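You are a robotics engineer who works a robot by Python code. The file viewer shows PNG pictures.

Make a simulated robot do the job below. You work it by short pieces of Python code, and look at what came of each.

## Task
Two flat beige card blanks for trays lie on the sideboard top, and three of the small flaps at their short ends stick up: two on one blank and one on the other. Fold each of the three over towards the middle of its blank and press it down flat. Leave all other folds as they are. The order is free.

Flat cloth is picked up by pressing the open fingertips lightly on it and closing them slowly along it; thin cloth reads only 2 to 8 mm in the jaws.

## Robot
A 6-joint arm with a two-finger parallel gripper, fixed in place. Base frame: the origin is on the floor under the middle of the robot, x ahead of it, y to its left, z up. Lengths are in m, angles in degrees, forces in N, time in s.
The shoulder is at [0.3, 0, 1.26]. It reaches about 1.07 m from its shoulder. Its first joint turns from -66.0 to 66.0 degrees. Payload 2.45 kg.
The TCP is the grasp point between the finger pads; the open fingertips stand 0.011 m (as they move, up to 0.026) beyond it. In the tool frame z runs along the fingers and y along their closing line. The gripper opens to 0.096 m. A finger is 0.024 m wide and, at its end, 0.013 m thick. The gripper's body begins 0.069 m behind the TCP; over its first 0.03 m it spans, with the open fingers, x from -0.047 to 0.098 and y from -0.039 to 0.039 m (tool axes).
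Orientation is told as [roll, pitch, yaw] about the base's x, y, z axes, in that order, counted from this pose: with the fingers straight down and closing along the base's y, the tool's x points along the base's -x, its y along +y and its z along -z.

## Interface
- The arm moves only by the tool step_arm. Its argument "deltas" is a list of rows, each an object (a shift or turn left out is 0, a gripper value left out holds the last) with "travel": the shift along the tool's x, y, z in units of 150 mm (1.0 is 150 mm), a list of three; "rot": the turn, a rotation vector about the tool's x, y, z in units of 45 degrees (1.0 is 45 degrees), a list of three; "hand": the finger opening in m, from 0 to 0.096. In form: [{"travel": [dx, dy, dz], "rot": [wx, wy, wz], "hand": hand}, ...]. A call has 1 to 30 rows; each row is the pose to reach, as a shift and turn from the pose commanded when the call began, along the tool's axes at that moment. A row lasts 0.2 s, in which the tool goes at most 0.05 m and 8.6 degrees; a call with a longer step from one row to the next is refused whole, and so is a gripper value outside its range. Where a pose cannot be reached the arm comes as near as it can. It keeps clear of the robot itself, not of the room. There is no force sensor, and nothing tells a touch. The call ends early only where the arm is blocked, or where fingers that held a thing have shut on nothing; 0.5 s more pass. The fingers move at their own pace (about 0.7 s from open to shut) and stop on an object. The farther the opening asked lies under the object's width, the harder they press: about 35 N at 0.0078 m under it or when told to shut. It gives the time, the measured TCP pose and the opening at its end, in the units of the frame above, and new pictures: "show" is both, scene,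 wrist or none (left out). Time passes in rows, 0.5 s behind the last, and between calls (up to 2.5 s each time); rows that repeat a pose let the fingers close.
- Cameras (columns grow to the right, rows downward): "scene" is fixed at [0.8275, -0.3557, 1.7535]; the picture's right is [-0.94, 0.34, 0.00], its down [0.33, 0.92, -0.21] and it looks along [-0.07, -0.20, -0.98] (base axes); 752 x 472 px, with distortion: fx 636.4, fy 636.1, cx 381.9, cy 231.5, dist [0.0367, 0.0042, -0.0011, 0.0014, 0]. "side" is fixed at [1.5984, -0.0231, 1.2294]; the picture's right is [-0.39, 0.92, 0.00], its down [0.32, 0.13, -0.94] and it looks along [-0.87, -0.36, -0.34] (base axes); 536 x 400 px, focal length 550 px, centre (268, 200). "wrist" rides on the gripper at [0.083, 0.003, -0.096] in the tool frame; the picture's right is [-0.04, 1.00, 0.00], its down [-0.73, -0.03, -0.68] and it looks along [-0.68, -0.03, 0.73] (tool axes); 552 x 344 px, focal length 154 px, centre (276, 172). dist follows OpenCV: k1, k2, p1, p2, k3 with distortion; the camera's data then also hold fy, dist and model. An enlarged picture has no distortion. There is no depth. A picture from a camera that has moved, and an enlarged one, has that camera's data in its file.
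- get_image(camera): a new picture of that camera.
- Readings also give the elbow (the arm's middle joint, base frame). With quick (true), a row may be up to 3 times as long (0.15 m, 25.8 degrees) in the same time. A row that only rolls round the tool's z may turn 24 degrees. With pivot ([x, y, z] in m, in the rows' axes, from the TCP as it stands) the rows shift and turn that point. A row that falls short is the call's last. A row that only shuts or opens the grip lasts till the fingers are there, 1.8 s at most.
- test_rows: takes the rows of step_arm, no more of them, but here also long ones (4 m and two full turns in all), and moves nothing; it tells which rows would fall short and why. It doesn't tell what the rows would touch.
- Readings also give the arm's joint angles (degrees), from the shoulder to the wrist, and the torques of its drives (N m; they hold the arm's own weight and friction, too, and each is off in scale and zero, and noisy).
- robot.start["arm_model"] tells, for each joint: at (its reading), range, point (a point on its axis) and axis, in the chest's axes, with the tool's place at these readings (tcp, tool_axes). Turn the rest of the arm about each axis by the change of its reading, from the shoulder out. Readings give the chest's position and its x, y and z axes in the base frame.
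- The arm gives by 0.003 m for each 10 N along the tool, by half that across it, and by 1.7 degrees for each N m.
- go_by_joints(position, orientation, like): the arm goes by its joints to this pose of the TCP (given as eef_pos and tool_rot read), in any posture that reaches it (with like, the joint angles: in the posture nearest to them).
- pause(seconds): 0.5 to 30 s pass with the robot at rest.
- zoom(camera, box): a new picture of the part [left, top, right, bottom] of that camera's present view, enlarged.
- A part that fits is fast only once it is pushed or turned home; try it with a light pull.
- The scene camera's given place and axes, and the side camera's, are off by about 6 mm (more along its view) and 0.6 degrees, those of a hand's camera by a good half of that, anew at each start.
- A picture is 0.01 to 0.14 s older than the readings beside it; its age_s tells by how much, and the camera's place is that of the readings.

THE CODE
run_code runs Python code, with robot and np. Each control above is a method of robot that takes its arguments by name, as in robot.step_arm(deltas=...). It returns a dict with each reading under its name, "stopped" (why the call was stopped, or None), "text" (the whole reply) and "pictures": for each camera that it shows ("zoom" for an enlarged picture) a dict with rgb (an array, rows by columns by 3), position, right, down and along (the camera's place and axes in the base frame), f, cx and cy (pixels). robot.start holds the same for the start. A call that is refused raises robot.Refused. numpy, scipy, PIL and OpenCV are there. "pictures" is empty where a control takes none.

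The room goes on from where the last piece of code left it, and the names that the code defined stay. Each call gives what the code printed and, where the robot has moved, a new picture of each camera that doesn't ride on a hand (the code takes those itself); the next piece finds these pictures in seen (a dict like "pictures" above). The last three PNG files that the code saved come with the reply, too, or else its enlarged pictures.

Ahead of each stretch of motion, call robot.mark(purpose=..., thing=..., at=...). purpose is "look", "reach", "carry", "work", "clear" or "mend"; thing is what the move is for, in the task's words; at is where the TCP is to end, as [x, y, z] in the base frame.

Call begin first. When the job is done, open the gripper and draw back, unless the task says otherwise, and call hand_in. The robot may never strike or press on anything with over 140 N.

Request:
begin()

```text
The code runs in /workdir/runs/start0.
t: 0.0
eef_pos: [1.0222, -0.0468, 0.8838]
tool_rot: [0.0, 0.2, 0.0]
gripper_width: 0.096
joint angles: [3.7, 45.6, 0.0, 69.5, 0.0, -115.0, -3.7]
joint torques: [2.83, 27.1, -1.86, 7.7, -0.24, 1.07, 0.06]
elbow: [0.6434, -0.0206, 0.9773]
chest position: [0.3029, -0.0002, 1.2594]
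chest axes: [[1.0, 0.0, -0.0021], [0.0, 1.0, 0.0], [0.0021, 0.0, 1.0]]
at 0 s; pictures: scene, side
```

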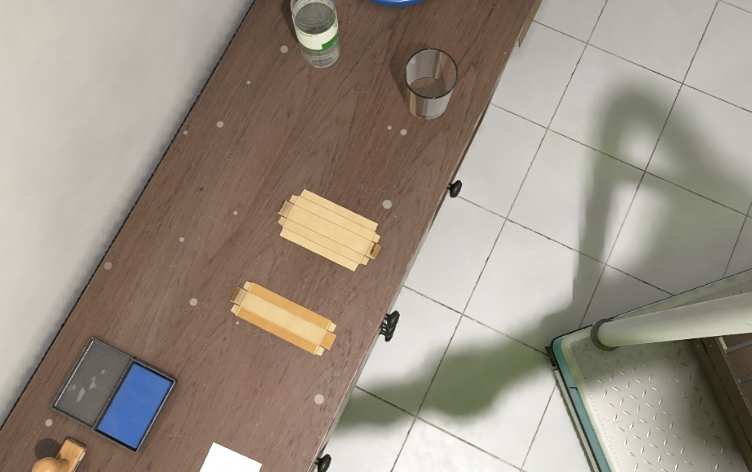

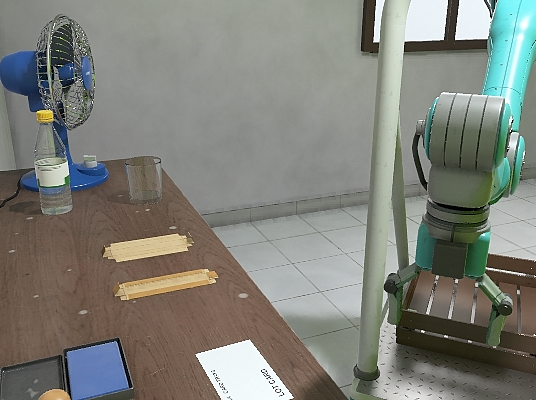

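```python
print(robot.start.keys())
print(robot.start['text'])
print(robot.start['arm_model'])
for k,v in robot.start['pictures'].items():
    print(k,{a:b for a,b in v.items() if a!='rgb'})
z1=robot.zoom(camera='scene',box=[265,175,395,285])
z2=robot.zoom(camera='scene',box=[220,265,350,375])
z3=robot.zoom(camera='side',box=[90,215,230,315])
for z in (z1,z2,z3):
    print({a:(b if a!='rgb' else b.shape) for a,b in z['pictures']['zoom'].items()})
```

```text
dict_keys(['stopped', 'text', 't', 'eef_pos', 'tool_rot', 'gripper_width', 'joint angles', 'joint torques', 'elbow', 'chest position', 'chest axes', 'pictures', 'arm_model'])
t: 0.0
eef_pos: [1.0222, -0.0468, 0.8838]
tool_rot: [0.0, 0.2, 0.0]
gripper_width: 0.096
joint angles: [3.7, 45.6, 0.0, 69.5, 0.0, -115.0, -3.7]
joint torques: [2.83, 27.1, -1.86, 7.7, -0.24, 1.07, 0.06]
elbow: [0.6434, -0.0206, 0.9773]
chest position: [0.3029, -0.0002, 1.2594]
chest axes: [[1.0, 0.0, -0.0021], [0.0, 1.0, 0.0], [0.0021, 0.0, 1.0]]
{'at': [3.7, 45.57, 0.0, 69.47, 0.0, -114.99, -3.7], 'range': [[-64.0, 64.0], [-84.0, 124.0], [0.0, 0.0], [2.0, 147.0], [-164.0, 164.0], [-115.0, 115.0], [-172.0, 172.0]], 'point': [[-0.0028, 0.0, 0.101], [-0.0026, 0.0, 0.001], [0.0928, -0.0062, -0.0923], [0.3439, -0.0224, -0.2806], [0.4755, -0.0309, -0.2641], [0.7179, -0.0466, -0.1499], [0.7182, -0.0466, -0.2199]], 'axis': [[0.0021, 0.0, -1.0], [-0.0646, -0.9979, -0.0002], [0.0, 0.0, 0.0], [-0.0646, -0.9979, -0.0002], [0.9032, -0.0585, 0.4252], [-0.0645, -0.9979, -0.0002], [0.0031, 0.0, -1.0]], 'slides': [False, False, False, False, False, False, False], 'tcp': [0.7186, -0.0466, -0.3715], 'tool_axes': [[-1.0, 0.0001, -0.0031], [0.0001, 1.0, 0.0], [0.0031, 0.0, -1.0]]}
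scene {'position': array([ 0.8275, -0.3557,  1.7535]), 'right': array([-0.9397,  0.342 ,  0.    ]), 'down': array([ 0.3344,  0.919 , -0.2088]), 'along': array([-0.0714, -0.1962, -0.978 ]), 'f': 636.4, 'cx': 381.9, 'cy': 231.5, 'fy': 636.1, 'dist': array([ 0.0367,  0.0042, -0.0011,  0.0014,  0.    ]), 'model': 'radial', 'age_s': 0.12}
wrist {'position': array([ 0.94  , -0.0439,  0.9815]), 'right': array([0.0397, 0.9992, 0.0013]), 'down': array([ 0.7338, -0.03  ,  0.6787]), 'along': array([ 0.6781, -0.026 , -0.7344]), 'f': 153.5, 'cx': 276.0, 'cy': 172.0, 'age_s': 0.029}
side {'position': array([ 1.5984, -0.0231,  1.2294]), 'right': array([-0.3878,  0.9217,  0.    ]), 'down': array([ 0.318 ,  0.1338, -0.9386]), 'along': array([-0.8652, -0.364 , -0.3449]), 'f': 549.5, 'cx': 268.0, 'cy': 200.0, 'age_s': 0.084}
{'position': array([ 0.8275, -0.3557,  1.7535]), 'right': array([-0.9397,  0.342 ,  0.    ]), 'down': array([ 0.3344,  0.919 , -0.2088]), 'along': array([-0.0714, -0.1962, -0.978 ]), 'f': 2727.6, 'cx': 598.2, 'cy': 242.0, 'age_s': 0.12, 'rgb': (472, 752, 3)}
{'position': array([ 0.8275, -0.3557,  1.7535]), 'right': array([-0.9397,  0.342 ,  0.    ]), 'down': array([ 0.3344,  0.919 , -0.2088]), 'along': array([-0.0714, -0.1962, -0.978 ]), 'f': 2731.7, 'cx': 791.4, 'cy': -144.0, 'age_s': 0.12, 'rgb': (472, 752, 3)}
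{'position': array([ 1.5984, -0.0231,  1.2294]), 'right': array([-0.3878,  0.9217,  0.    ]), 'down': array([ 0.318 ,  0.1338, -0.9386]), 'along': array([-0.8652, -0.364 , -0.3449]), 'f': 2103.8, 'cx': 681.5, 'cy': -48.9, 'age_s': 0.084, 'rgb': (400, 536, 3)}
at 0 s; pictures: 002_zoom.png, 003_zoom.png, 004_zoom.png
```

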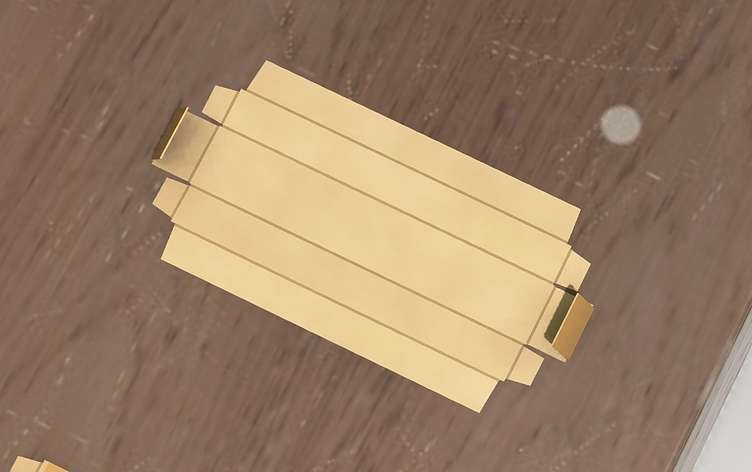

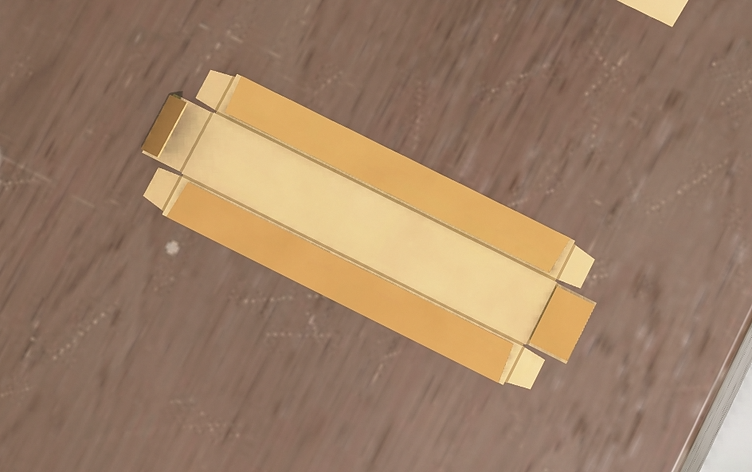

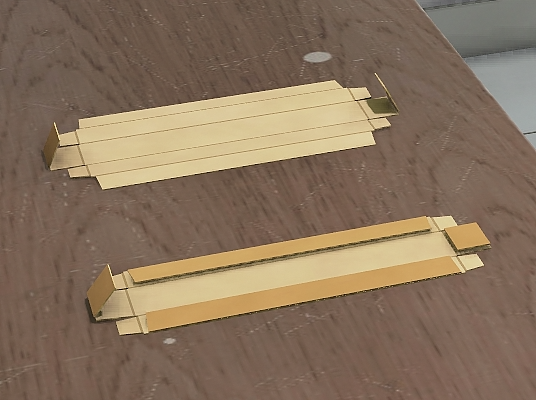

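```python
from PIL import Image
import cv2
def save(p,name,s=1):
    im=Image.fromarray(p['rgb'] if isinstance(p,dict) else p)
    if s!=1: im=im.resize((int(im.width*s),int(im.height*s)),Image.BICUBIC)
    im.save(name)
Z={}
Z['sA']=z1['pictures']['zoom'];Z['sB']=z2['pictures']['zoom'];Z['d']=z3['pictures']['zoom']
Z['dL']=robot.zoom(camera='side',box=[88,238,178,305])['pictures']['zoom']
Z['dR']=robot.zoom(camera='side',box=[150,225,240,292])['pictures']['zoom']
save(Z['dL'],'a.png',2);save(Z['dR'],'b.png',2)
save(robot.start['pictures']['wrist'],'c.png',2)
```

```text
at 0 s; pictures: a.png, b.png, c.png
```

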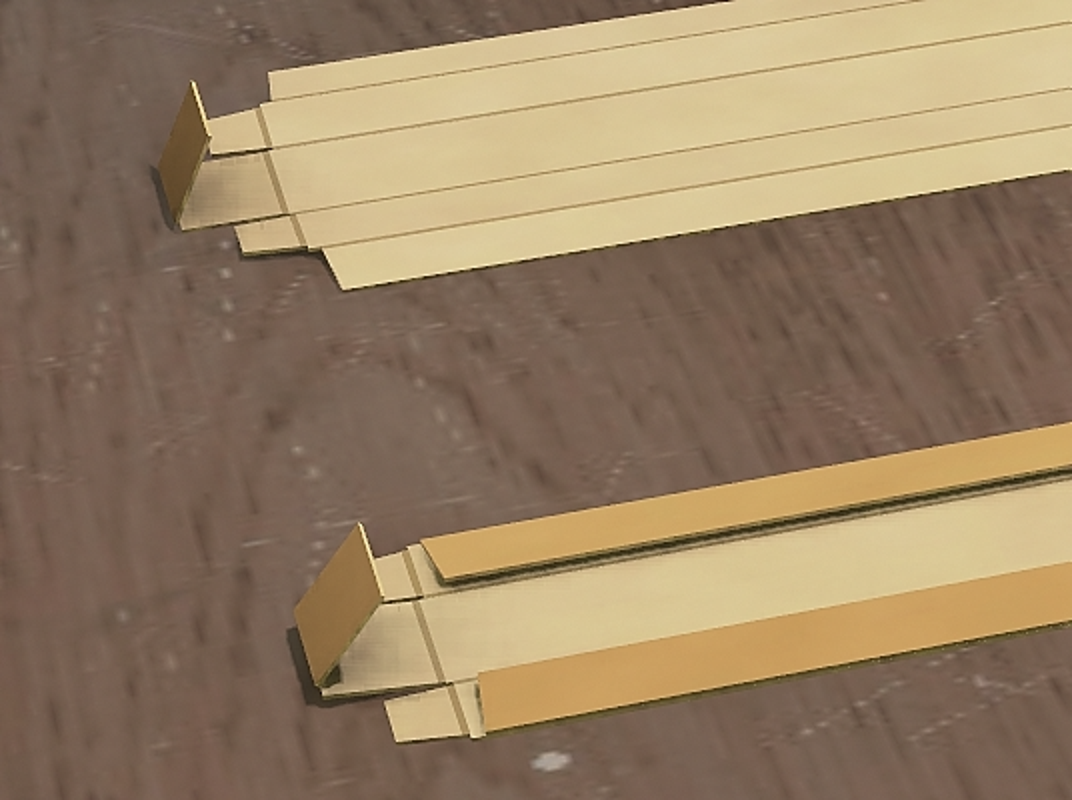

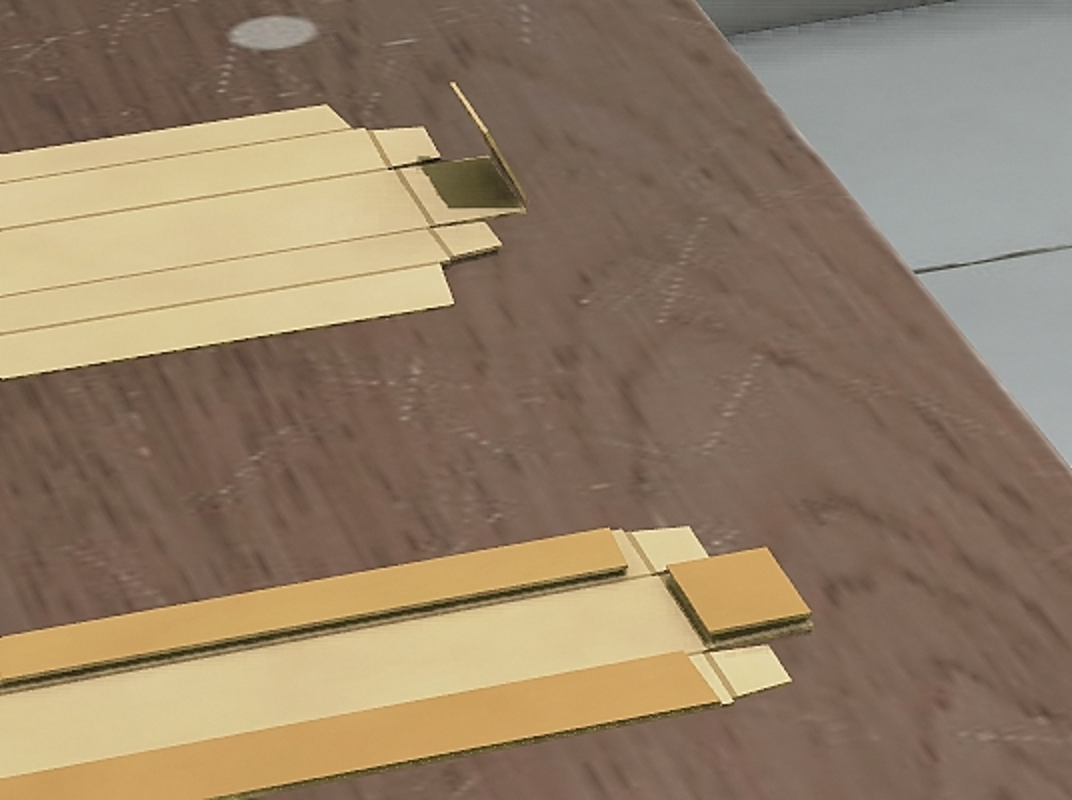

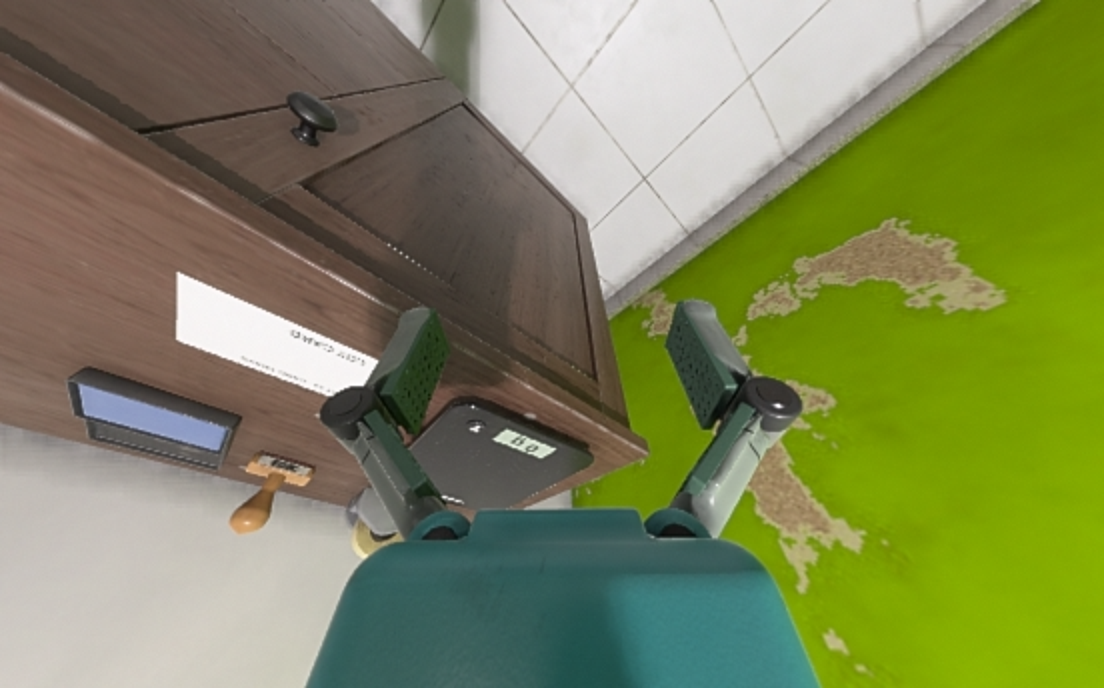

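```python
np.set_printoptions(precision=4,suppress=True,linewidth=160)
def ray(p,u,v):
    x=(u-p['cx'])/p['f']; y=(v-p['cy'])/p.get('fy',p['f'])
    if 'dist' in p:
        q=cv2.undistortPoints(np.array([[[u,v]]],float),np.array([[p['f'],0,p['cx']],[0,p['fy'],p['cy']],[0,0,1]]),np.array(p['dist']))
        x,y=q[0,0]
    d=np.array(p['along'])+x*np.array(p['right'])+y*np.array(p['down'])
    return np.array(p['position']),d/np.linalg.norm(d)
def tri(*rs):
    A=np.zeros((3,3));b=np.zeros(3)
    for o,d in rs:
        M=np.eye(3)-np.outer(d,d);A+=M;b+=M@o
    X=np.linalg.solve(A,b)
    return X,[np.linalg.norm(np.cross(X-o,d)) for o,d in rs]
def onz(p,u,v,z):
    o,d=ray(p,u,v);return o+d*(z-o[2])/d[2]
def proj(p,X):
    d=np.array(X)-p['position']
    z=d@p['along'];x=d@p['right']/z;y=d@p['down']/z
    if 'dist' in p:
        k1,k2,p1,p2,k3=p['dist'];r=x*x+y*y;g=1+k1*r+k2*r*r
        x,y=x*g+2*p1*x*y+p2*(r+2*x*x),y*g+p1*(r+2*y*y)+2*p2*x*y
    return np.array([p['cx']+p['f']*x,p['cy']+p.get('fy',p['f'])*y])
pts={
'A far-left corner':(('sA',266,60.5),('dL',269/2,72/2)),
'A near-left corner':(('sA',161,258.5),('dL',344/2,290/2)),
'A far-right':(('sA',581,209.5),('dR',328/2,104/2)),
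'A near-right':(('sA',479.5,413),('dR',454/2,304/2)),
'AL hinge near':(('sA',152,162),('dL',180/2,229/2)),
'AL top far':(('sA',188,108),('dL',193/2,81/2)),
'AL top near':(('sA',160,159),('dL',210/2,137/2)),
'AR hinge near':(('sA',566,362),('dR',526/2,210/2)),
'AR top far':(('sA',577,293),('dR',453/2,83/2)),
'AR top near':(('sA',550,348),('dR',486/2,132/2)),
'BL hinge near':(('sB',142,152),('dL',323/2,696/2)),
'BL top far':(('sB',186,101),('dL',361/2,523/2)),
'BL top near':(('sB',157,157),('dL',383/2,598/2)),
'BR hinge near':(('sB',567,363),('dR',811/2,614/2)),
'BR hinge far':(('sB',596,303),('dR',767/2,547/2)),
'B tab near R':(('sB',529,389),('dR',791/2,681/2)),
'B tab near L':(('sB',143,196),('dL',397/2,742/2)),
'spot':(('sA',621,125),('dR',273/2,33/2)),
}
P={}
for k,(a,b) in pts.items():
    X,e=tri(ray(Z[a[0]],*a[1:]),ray(Z[b[0]],*b[1:]));P[k]=X
    print(k,X,np.array(e))
def crop(p,box,s):
    im=Image.fromarray(p['rgb']).crop(box);return im.resize((im.width*s,im.height*s),Image.BICUBIC)
W=Image.new('RGB',(1440,1440))
W.paste(crop(Z['sA'],(130,85,250,205),6),(0,0));W.paste(crop(Z['sA'],(500,260,620,380),6),(720,0))
W.paste(crop(Z['sB'],(120,70,240,190),6),(0,720));W.paste(crop(Z['sB'],(500,260,620,380),6),(720,720))
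W.save('a.png')
```

```text
A far-left corner [ 0.8495 -0.6544  0.7979] [0.0026 0.0026]
A near-left corner [ 0.9077 -0.5967  0.7982] [0.0017 0.0017]
A far-right [ 0.7609 -0.5632  0.7987] [0.003 0.003]
A near-right [ 0.8194 -0.5056  0.799 ] [0.0024 0.0024]
AL hinge near [ 0.9    -0.632   0.7977] [0.0021 0.0021]
AL top far [ 0.8808 -0.6427  0.8118] [0.0023 0.0023]
AL top near [ 0.8959 -0.628   0.8118] [0.002 0.002]
AR hinge near [ 0.7847 -0.5127  0.7988] [0.0028 0.0028]
AR top far [ 0.7733 -0.5321  0.8127] [0.0026 0.0026]
AR top near [ 0.7889 -0.5168  0.8132] [0.0026 0.0026]
BL hinge near [ 1.0071 -0.5256  0.8001] [0.0005 0.0005]
BL top far [ 0.9853 -0.535   0.8122] [0.0003 0.0003]
BL top near [ 1.0005 -0.52    0.8121] [0.0004 0.0004]
BR hinge near [ 0.8917 -0.4073  0.802 ] [0.0015 0.0015]
BR hinge far [ 0.8756 -0.423   0.8014] [0.0013 0.0013]
B tab near R [ 0.9067 -0.4032  0.8001] [0.001 0.001]
B tab near L [ 1.0115 -0.511   0.799 ] [0.0004 0.0004]
spot [ 0.7368 -0.5884  0.7976] [0.0034 0.0034]
at 0 s; pictures: a.png
```

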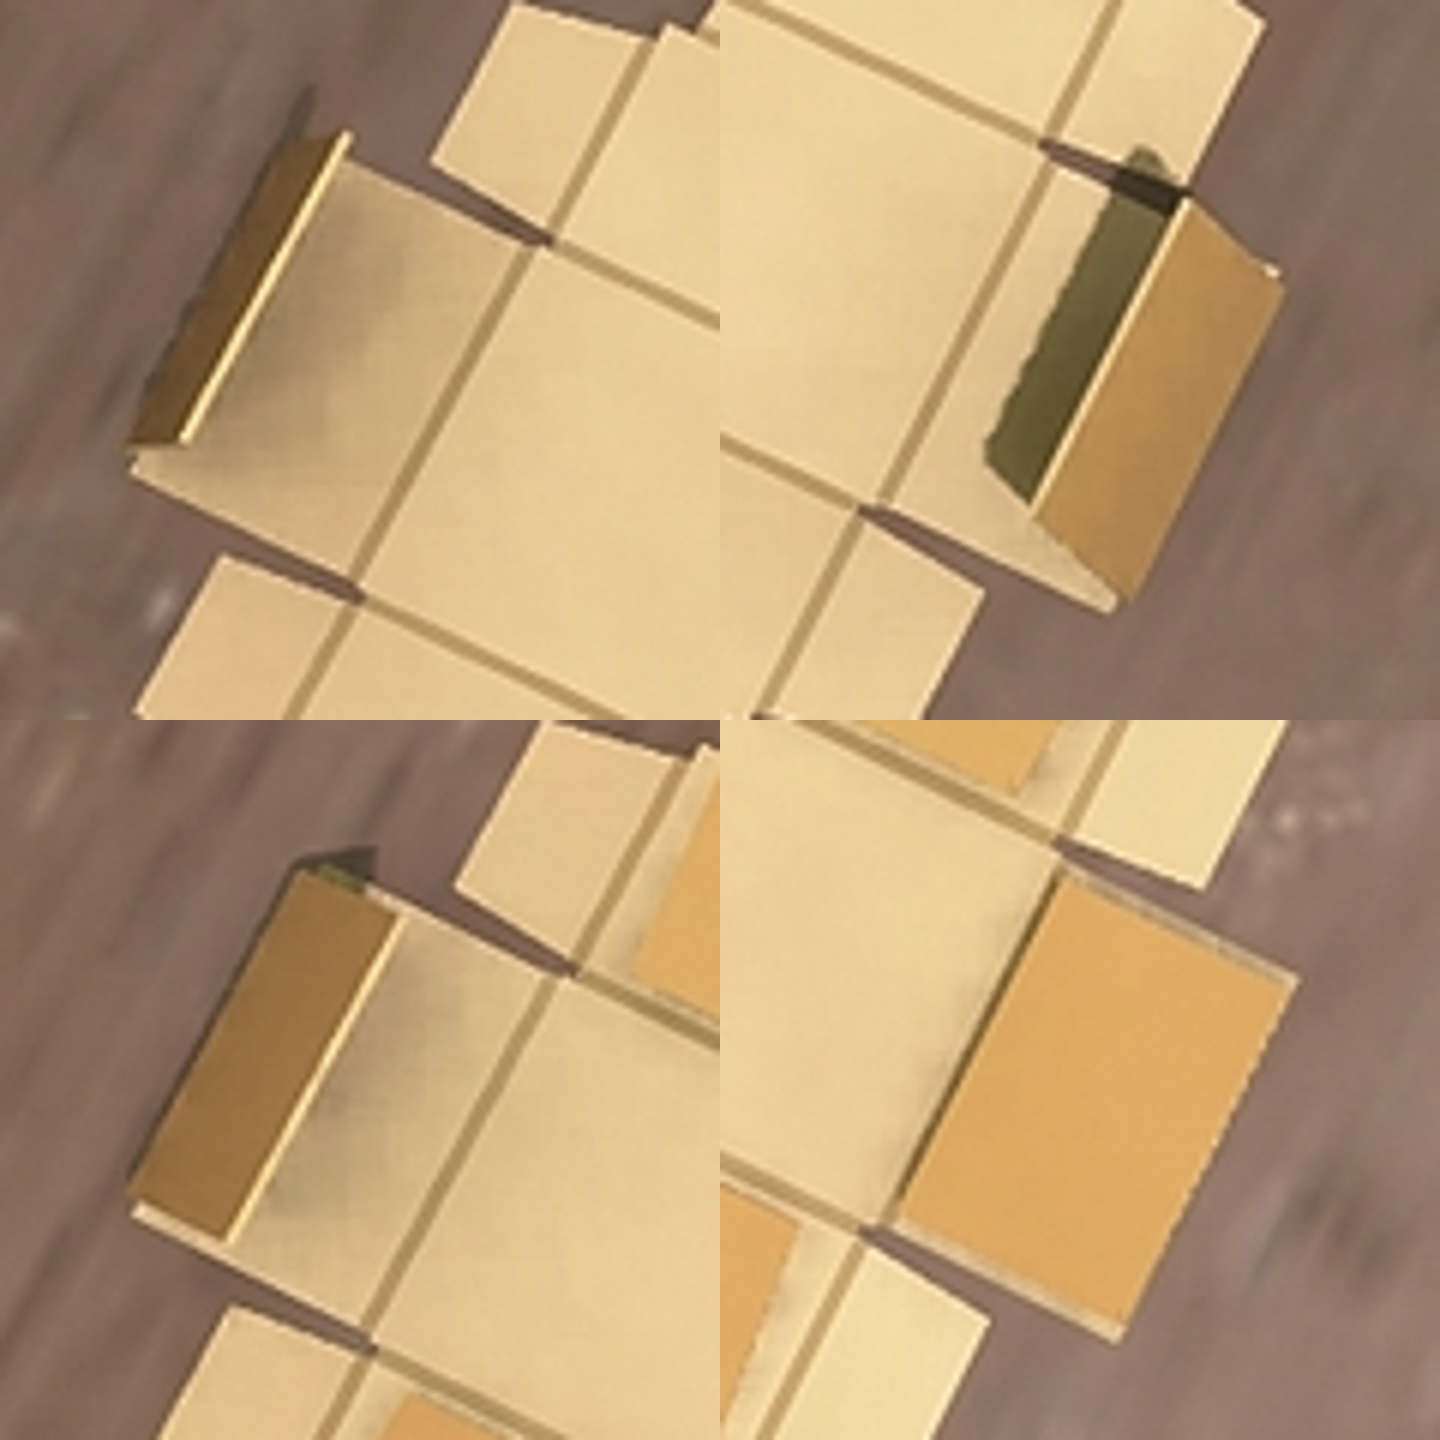

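```python
S0=robot.start['pictures']
print('pole base',tri(ray(S0['scene'],601,334),ray(S0['side'],366,374)))
Z['g0']=robot.zoom(camera='side',box=[375,255,525,367])['pictures']['zoom']
Z['w0']=robot.zoom(camera='wrist',box=[150,120,410,282])['pictures']['zoom']
save(Z['g0'],'a.png',2);save(Z['w0'],'b.png',2)
```

```text
pole base (array([ 0.3251, -0.2588,  0.2505]), [np.float64(0.004542464593526446), np.float64(0.0045424645935265)])
at 0 s; pictures: a.png, b.png
```

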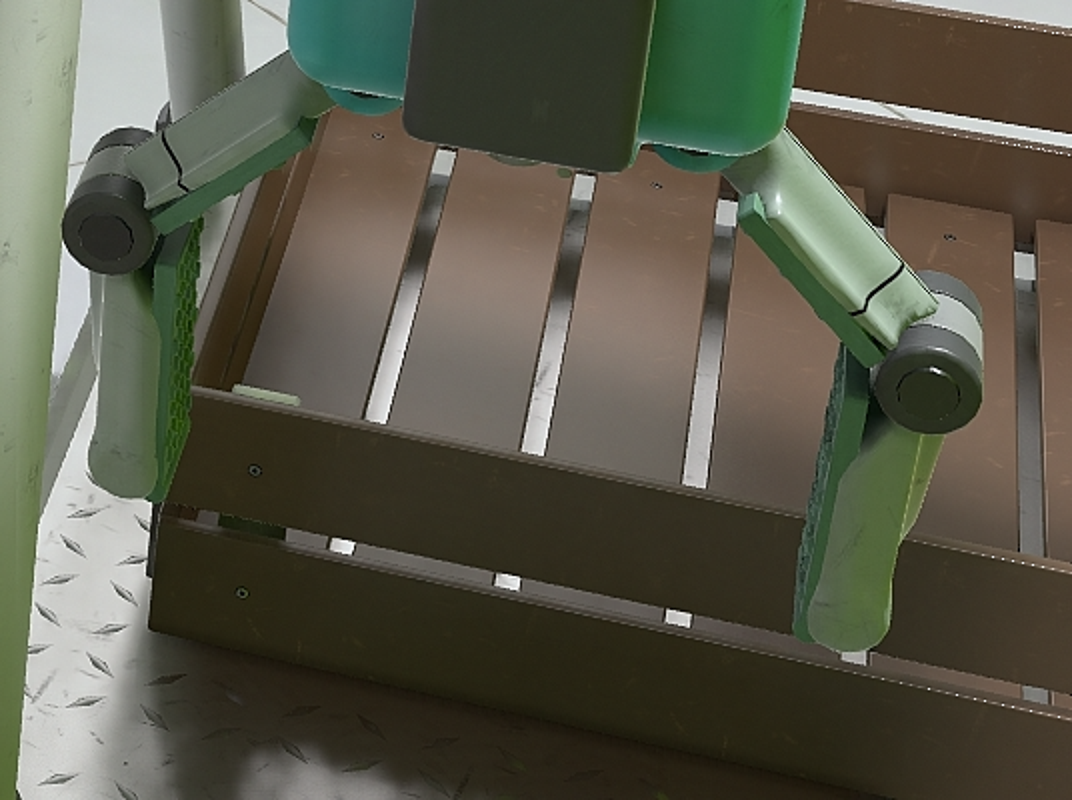

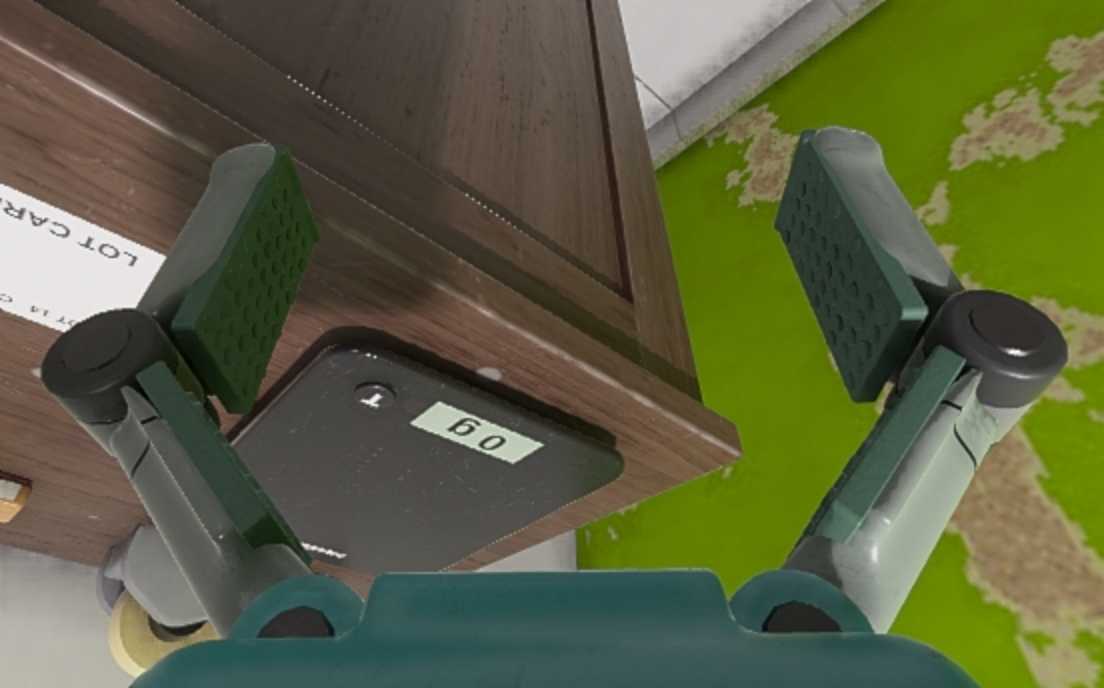

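```python
from scipy.spatial.transform import Rotation as Rot
R0=np.diag([-1.,1,-1])
def Rof(rpy): return Rot.from_euler('xyz',rpy,degrees=True).as_matrix()@R0
cmd={'p':np.array(robot.start['eef_pos'],float),'R':Rof(robot.start['tool_rot'])}
def rows_of(poses,hand=None):
    rows=[]
    for i,(p,R) in enumerate(poses):
        r={'travel':[float(x) for x in cmd['R'].T@(np.array(p)-cmd['p'])/0.15],
           'rot':[float(x) for x in np.degrees(Rot.from_matrix(cmd['R'].T@R).as_rotvec())/45]}
        if hand is not None: r['hand']=float(hand[i] if hasattr(hand,'__len__') else hand)
        rows.append(r)
    return rows
LOG=[]
def run(poses,hand=None,show=None):
    kw={'show':show} if show else {}
    r=robot.step_arm(deltas=rows_of(poses,hand),**kw)
    cmd['p']=np.array(poses[-1][0],float);cmd['R']=poses[-1][1]
    LOG.append(r)
    print('t',r['t'],'stopped',r['stopped'],'cmd',cmd['p'],'pos',r['eef_pos'],'rot',r['tool_rot'],'w',r['gripper_width'],'\n q',r['joint angles'],'tau',r['joint torques'])
    return r
def line(p1,R1,n,arc=0.0):
    p0,Ra=cmd['p'],cmd['R'];rv=Rot.from_matrix(Ra.T@R1).as_rotvec();out=[]
    for i in range(1,n+1):
        t=i/n;s=t*t*(3-2*t)
        out.append((p0+(np.array(p1)-p0)*s+np.array([0,0,arc*4*s*(1-s)]),Ra@Rot.from_rotvec(rv*s).as_matrix()))
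    return out
uA=P['AR hinge near']-P['AL hinge near'];uA[2]=0;uA/=np.linalg.norm(uA)
uB=P['BR hinge near']-P['BL hinge near'];uB[2]=0;uB/=np.linalg.norm(uB)
print(uA,uB,np.degrees(np.arctan2(-uA[1],-uA[0])),np.degrees(np.arctan2(-uB[1],-uB[0])))
for n,uv in dict(pad=(176,379),pad2=(94,338),stamp=(70,455),glass=(428,98),bottle=(320,50),card=(235,455)).items(): print(n,onz(S0['scene'],*uv,0.8))
Rw=Rof([0,0,-45.8])
tB=(P['BL top far']+P['BL top near'])/2;tAL=(P['AL top far']+P['AL top near'])/2;tAR=(P['AR top far']+P['AR top near'])/2
def at(p,z): return np.array([p[0],p[1],z])
h1=at(tB-0.018*uB,0.862)
print(robot.test_rows(deltas=rows_of(line(h1,Rw,17,0.02),0.0))['text'])
print(robot.test_rows(deltas=rows_of([(h1,Rw),(at(tB,0.82),Rw),(at(tAL,0.87),Rw),(at(tAL,0.82),Rw),(at(tAR+0.02*uA,0.865),Rw),(at(tAR,0.82),Rw),(at(tAR,0.87),Rw),(at(tAR,0.90),Rw)]))['text'])
```

```text
[-0.695  0.719  0.   ] [-0.6984  0.7157  0.    ] -45.9745485638192 -45.70096891965029
pad [ 1.1144 -0.4432  0.8   ]
pad2 [ 1.2104 -0.5411  0.8   ]
stamp [ 1.2819 -0.3943  0.8   ]
glass [ 0.614 -0.727  0.8  ]
bottle [ 0.7494 -0.8649  0.8   ]
card [ 1.0648 -0.3134  0.8   ]
would fall short: row 12, 13, 14, 15, 16, 17 (row 12: the arm is stretched; short by 0.003 m and 0.0 degrees; no clear posture reaches the last pose from here)
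would fall short: row 1, 2, 3, 4, 5, 8 (row 1: the arm is stretched; short by 0.112 m and 10.0 degrees; no clear posture reaches the last pose from here; it does with the tool turned by [0.0, -15.0, 0.0] degrees about the base axes)
at 0 s; pictures: scene, side
```

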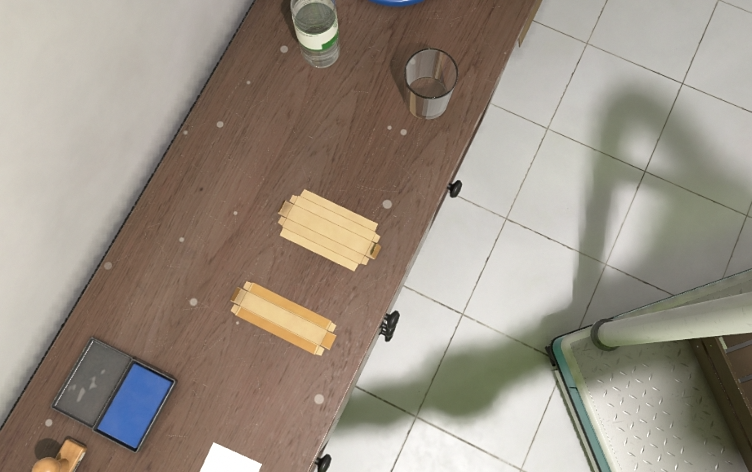

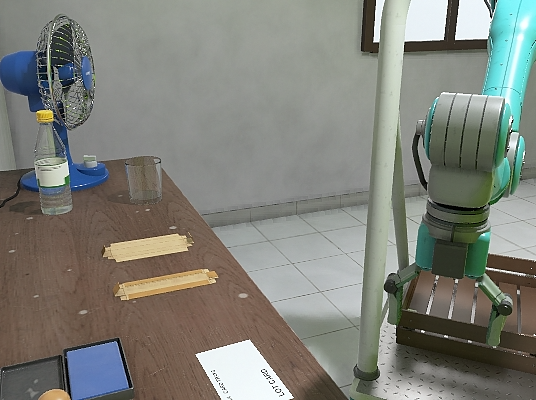

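```python
u=(uA+uB)/np.linalg.norm(uA+uB); ez=np.array([0,0,1.]); hdir=np.cross(ez,u)
def Rt(th): return Rot.from_rotvec(np.radians(th)*hdir).as_matrix()@Rof([0,0,44.16])
print(u,hdir,Rt(24))
def tcp(T,R): return np.array(T)-0.026*R[:,2]
for th in (18,20,22,24):
    R=Rt(th)
    L=[at(tAR+0.012*u,0.84),at(tAR,0.795),at(tAR,0.85),at(tAL-0.012*u,0.84),at(tAL-0.012*u,0.795),at(tAL,0.85),at(tB-0.015*u,0.84),at(tB-0.015*u,0.795),at(tB,0.9)]
    print(th,robot.test_rows(deltas=rows_of([(tcp(T,R),R) for T in L]))['text'])
```

```text
[-0.6967  0.7174  0.    ] [-0.7174 -0.6967  0.    ] [[-0.7174 -0.6364  0.2834]
 [-0.6967  0.6554 -0.2918]
 [-0.     -0.4067 -0.9135]]
18 would fall short: row 1 (row 1: joint 5 at its end (1 is at the shoulder); short by 0.515 m and 46.0 degrees; another posture of the arm reaches the last pose)
20 would fall short: row 1 (row 1: joint 5 at its end (1 is at the shoulder); short by 0.514 m and 47.0 degrees; another posture of the arm reaches the last pose)
22 would fall short: row 1 (row 1: joint 5 at its end (1 is at the shoulder); short by 0.513 m and 48.0 degrees; another posture of the arm reaches the last pose)
24 would fall short: row 1 (row 1: joint 5 at its end (1 is at the shoulder); short by 0.512 m and 48.0 degrees; another posture of the arm reaches the last pose)
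at 0 s; pictures: scene, side
```

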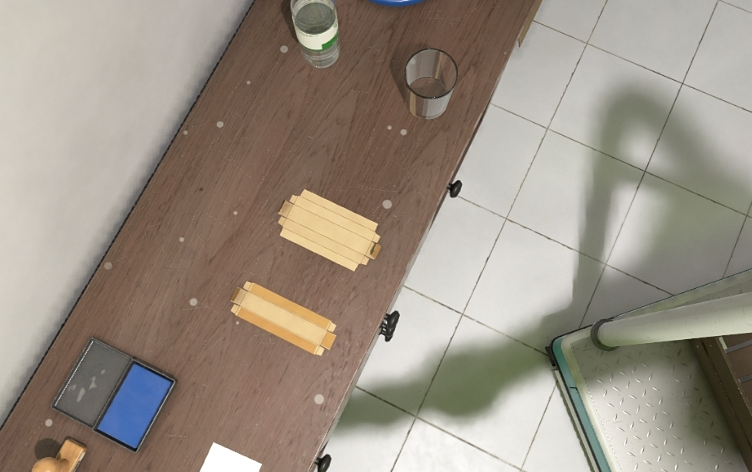

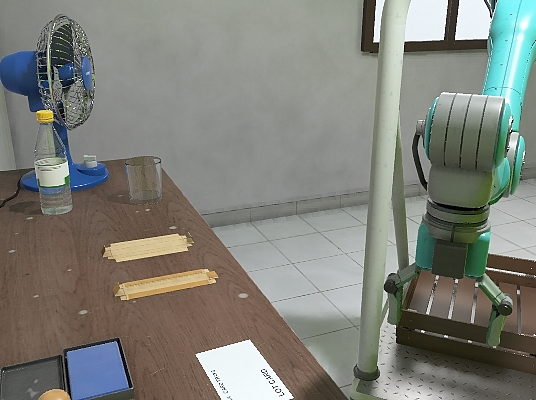

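```python
AM=robot.start['arm_model'];Cp=np.array(robot.start['chest position']);Ca=np.array(robot.start['chest axes']).T
def fk(q,full=False):
    R=np.eye(3);t=np.zeros(3);axs=[];pts_=[]
    for i in range(7):
        a=np.array(AM['axis'][i]);p=np.array(AM['point'][i])
        axs.append(Ca@R@a);pts_.append(Cp+Ca@(R@p+t))
        if np.linalg.norm(a)<.5: continue
        Ri=Rot.from_rotvec(a/np.linalg.norm(a)*np.radians(q[i]-AM['at'][i])).as_matrix()
        t=t+R@(p-Ri@p);R=R@Ri
    p=Cp+Ca@(R@np.array(AM['tcp'])+t);Ro=Ca@R@np.array(AM['tool_axes']).T
    return (p,Ro,axs,pts_) if full else (p,Ro)
print(fk(AM['at']))
from scipy.optimize import least_squares
def ik(p,R,q0):
    def f(x):
        q=np.insert(x,2,0);a,b=fk(q)
        return np.r_[(a-p)*100,Rot.from_matrix(b.T@R).as_rotvec()*30]
    s=least_squares(f,np.delete(q0,2));return np.insert(s.x,2,0),np.linalg.norm(s.fun)
def swing(p1,R1,n,arc=0.0):
    c=np.array([0.3,0,0]);a=cmd['p']-c;b=np.array(p1)-c
    r0,r1=np.hypot(*a[:2]),np.hypot(*b[:2]);f0,f1=np.arctan2(a[1],a[0]),np.arctan2(b[1],b[0])
    Rz=lambda f:Rot.from_rotvec([0,0,f]).as_matrix()
    A=Rz(-f0)@cmd['R'];B=Rz(-f1)@R1
    def split(M):
        ax=np.cross(-ez,M[:,2]);n_=np.linalg.norm(ax);rv=ax/max(n_,1e-9)*np.arcsin(n_)
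        Y=Rot.from_rotvec(-rv).as_matrix()@M@R0;return rv,np.arctan2(Y[1,0],Y[0,0])
    (v0,y0),(v1,y1)=split(A),split(B);out=[]
    for i in range(1,n+1):
        t=i/n;s=t*t*(3-2*t);f=f0+(f1-f0)*s;r=r0+(r1-r0)*s
        out.append((c+np.array([r*np.cos(f),r*np.sin(f),a[2]+(b[2]-a[2])*s+arc*4*s*(1-s)]),Rz(f)@Rot.from_rotvec(v0+(v1-v0)*s).as_matrix()@Rz(y0+(y1-y0)*s)@R0))
    return out
for th in (18,20,22,24):
    R=Rt(th)
    L=[at(tAR,0.795),at(tAR,0.85),at(tAL-0.012*u,0.84),at(tAL-0.012*u,0.795),at(tAL,0.85),at(tB-0.015*u,0.84),at(tB-0.015*u,0.795),at(tB,0.9)]
    print(th,robot.test_rows(deltas=rows_of(swing(tcp(at(tAR+0.012*u,0.84),R),R,19,0.01)+[(tcp(T,R),R) for T in L]))['text'])
    for T in (L[0],L[3],L[6]): print('  ',ik(tcp(T,R),R,np.array([45,40,0,50,0,-80,-90.])))
```

```text
(array([ 1.0207, -0.0468,  0.8864]), array([[-1.    ,  0.0001,  0.001 ],
       [ 0.0001,  1.    ,  0.    ],
       [-0.001 , -0.    , -1.    ]]))
18 every row is in reach
   (array([ 47.6688,  30.4272,   0.    ,  85.1042,   0.5666, -97.5468, -91.6718]), np.float64(6.027857608114747e-14))
   (array([ 47.3077,  60.1389,   0.    ,  29.4468,   0.4721, -71.599 , -91.5531]), np.float64(6.658695925578734e-10))
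   (array([ 36.6332,  64.86  ,   0.    ,  19.7443,  -3.0887, -66.8586, -80.0301]), np.float64(6.054058430397246e-09))
20 every row is in reach
   (array([ 47.6927,  29.2792,   0.    ,  86.6106,   0.6337, -95.9063, -91.6828]), np.float64(7.345516321471653e-14))
   (array([ 47.3229,  57.3057,   0.    ,  34.7512,   0.5275, -72.071 , -91.5641]), np.float64(7.95712653961132e-13))
   (array([ 36.5398,  60.5173,   0.    ,  28.2683,  -3.3986, -69.0686, -80.0445]), np.float64(4.599922345651117e-14))
22 every row is in reach
   (array([ 47.7169,  28.1389,   0.    ,  88.0386,   0.7017, -94.1952, -91.6961]), np.float64(1.4563244116907187e-13))
   (array([ 47.3382,  54.9682,   0.    ,  38.9552,   0.585 , -71.9383, -91.5788]), np.float64(7.196440200751794e-14))
   (array([ 36.4458,  57.6352,   0.    ,  33.6422,  -3.7463, -69.5918, -79.9791]), np.float64(2.8184506739976123e-10))
24 every row is in reach
   (array([ 47.7415,  27.0062,   0.    ,  89.389 ,   0.7709, -92.4139, -91.7119]), np.float64(1.161852604725556e-13))
   (array([ 47.3536,  52.92  ,   0.    ,  42.4977,   0.6443, -71.4334, -91.5963]), np.float64(1.3877881449934964e-14))
   (array([ 36.3513,  55.2866,   0.    ,  37.8367,  -4.1113, -69.4705, -79.8828]), np.float64(1.1626270667916545e-11))
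at 0 s; pictures: scene, side
```

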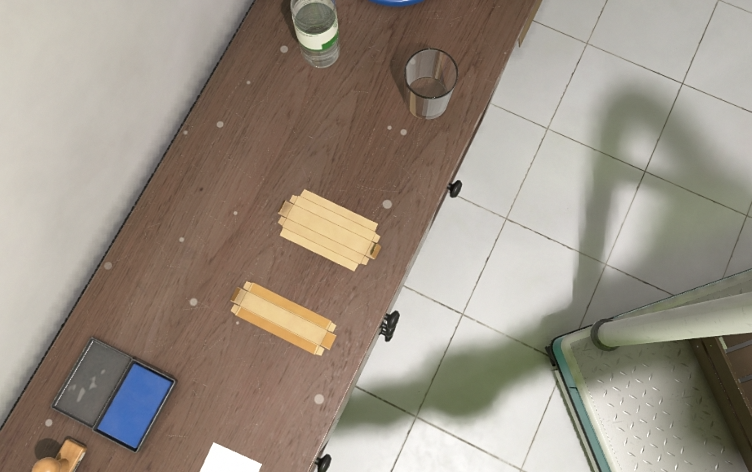

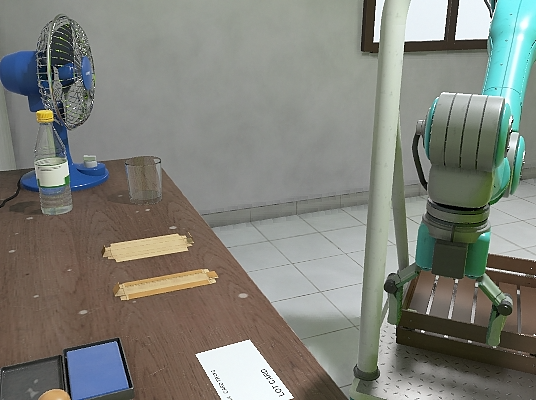

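```python
R18=Rt(18)
p1=tcp(at(tAR+0.010*u,0.836),R18)
robot.mark(purpose='reach',thing='raised flap at the near end of the blank with two raised flaps',at=[float(x) for x in p1])
r=run(swing(p1,R18,19,0.01),0.0,show='wrist')
Z['w1']=r['pictures']['wrist']
c=proj(S0['side'],tAR+[0,0,0.015]);print(c)
Z['d1']=robot.zoom(camera='side',box=[int(c[0]-45),int(c[1]-33),int(c[0]+45),int(c[1]+34)])['pictures']['zoom']
Z['wz1']=robot.zoom(camera='wrist',box=[216,90,336,165])['pictures']['zoom']
save(Z['w1'],'a.png',2);save(Z['d1'],'b.png',2);save(Z['wz1'],'c.png',2)
```

```text
t 4.8 stopped None cmd [ 0.7685 -0.5115  0.8607] pos [0.7689, -0.511, 0.8613] rot [-17.9, -0.3, 44.2] w 0.0 
 q [47.9, 31.3, 0.0, 90.4, 0.9, -103.9, -91.7] tau [3.89, 22.65, -1.3, 8.92, -0.28, 1.37, 0.22]
[190.4235 226.6183]
at 5 s; pictures: scene, side, a.png, b.png, c.png
```

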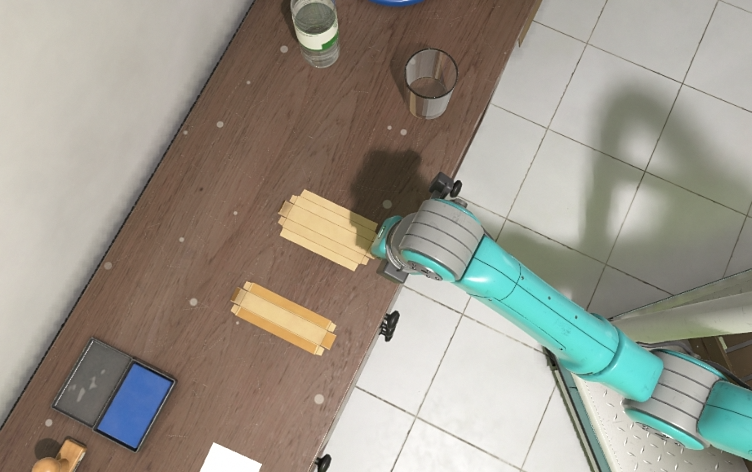

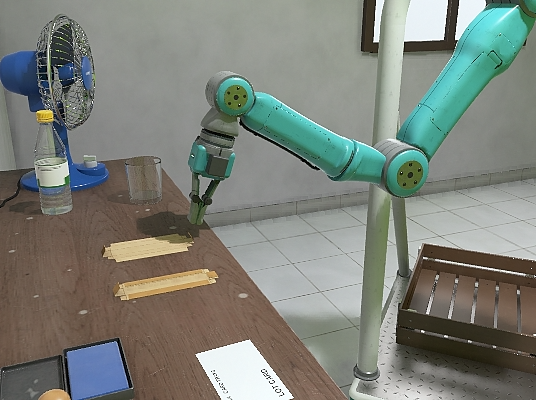

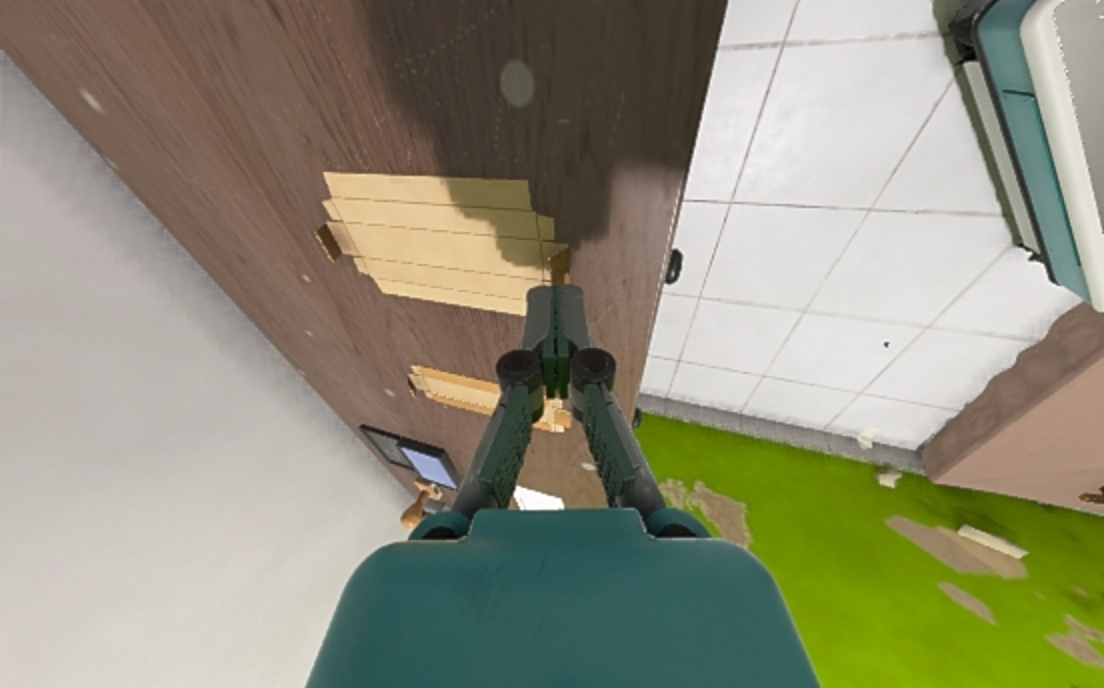

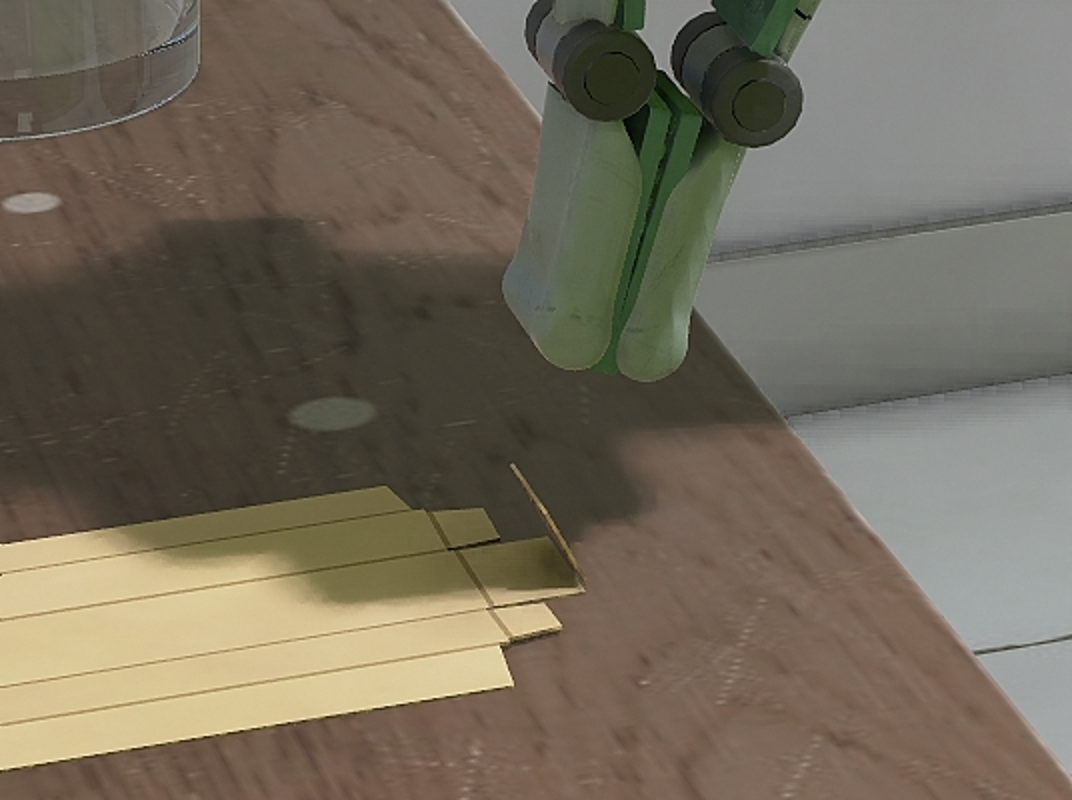

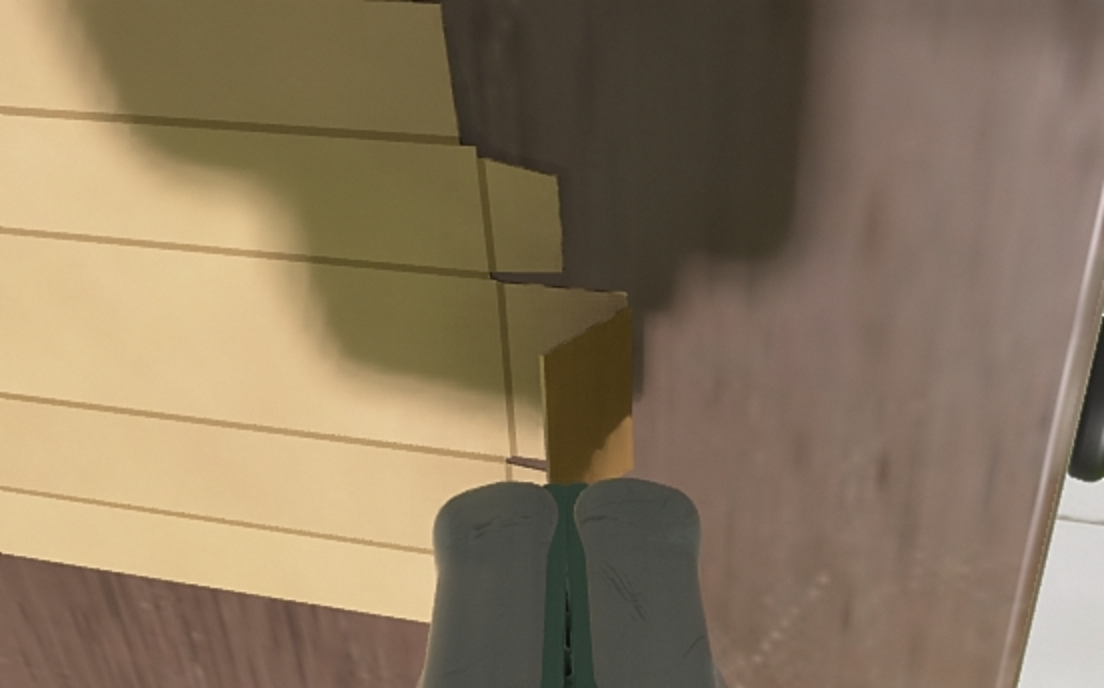

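```python
Z['wz2']=robot.zoom(camera='wrist',box=[150,70,290,160])['pictures']['zoom']
Z['wz3']=robot.zoom(camera='wrist',box=[190,135,330,225])['pictures']['zoom']
Z['wz4']=robot.zoom(camera='wrist',box=[190,20,330,110])['pictures']['zoom']
save(Z['wz2'],'a.png',2);save(Z['wz3'],'b.png',2);save(Z['wz4'],'c.png',2)
```

```text
at 5 s; pictures: a.png, b.png, c.png
```

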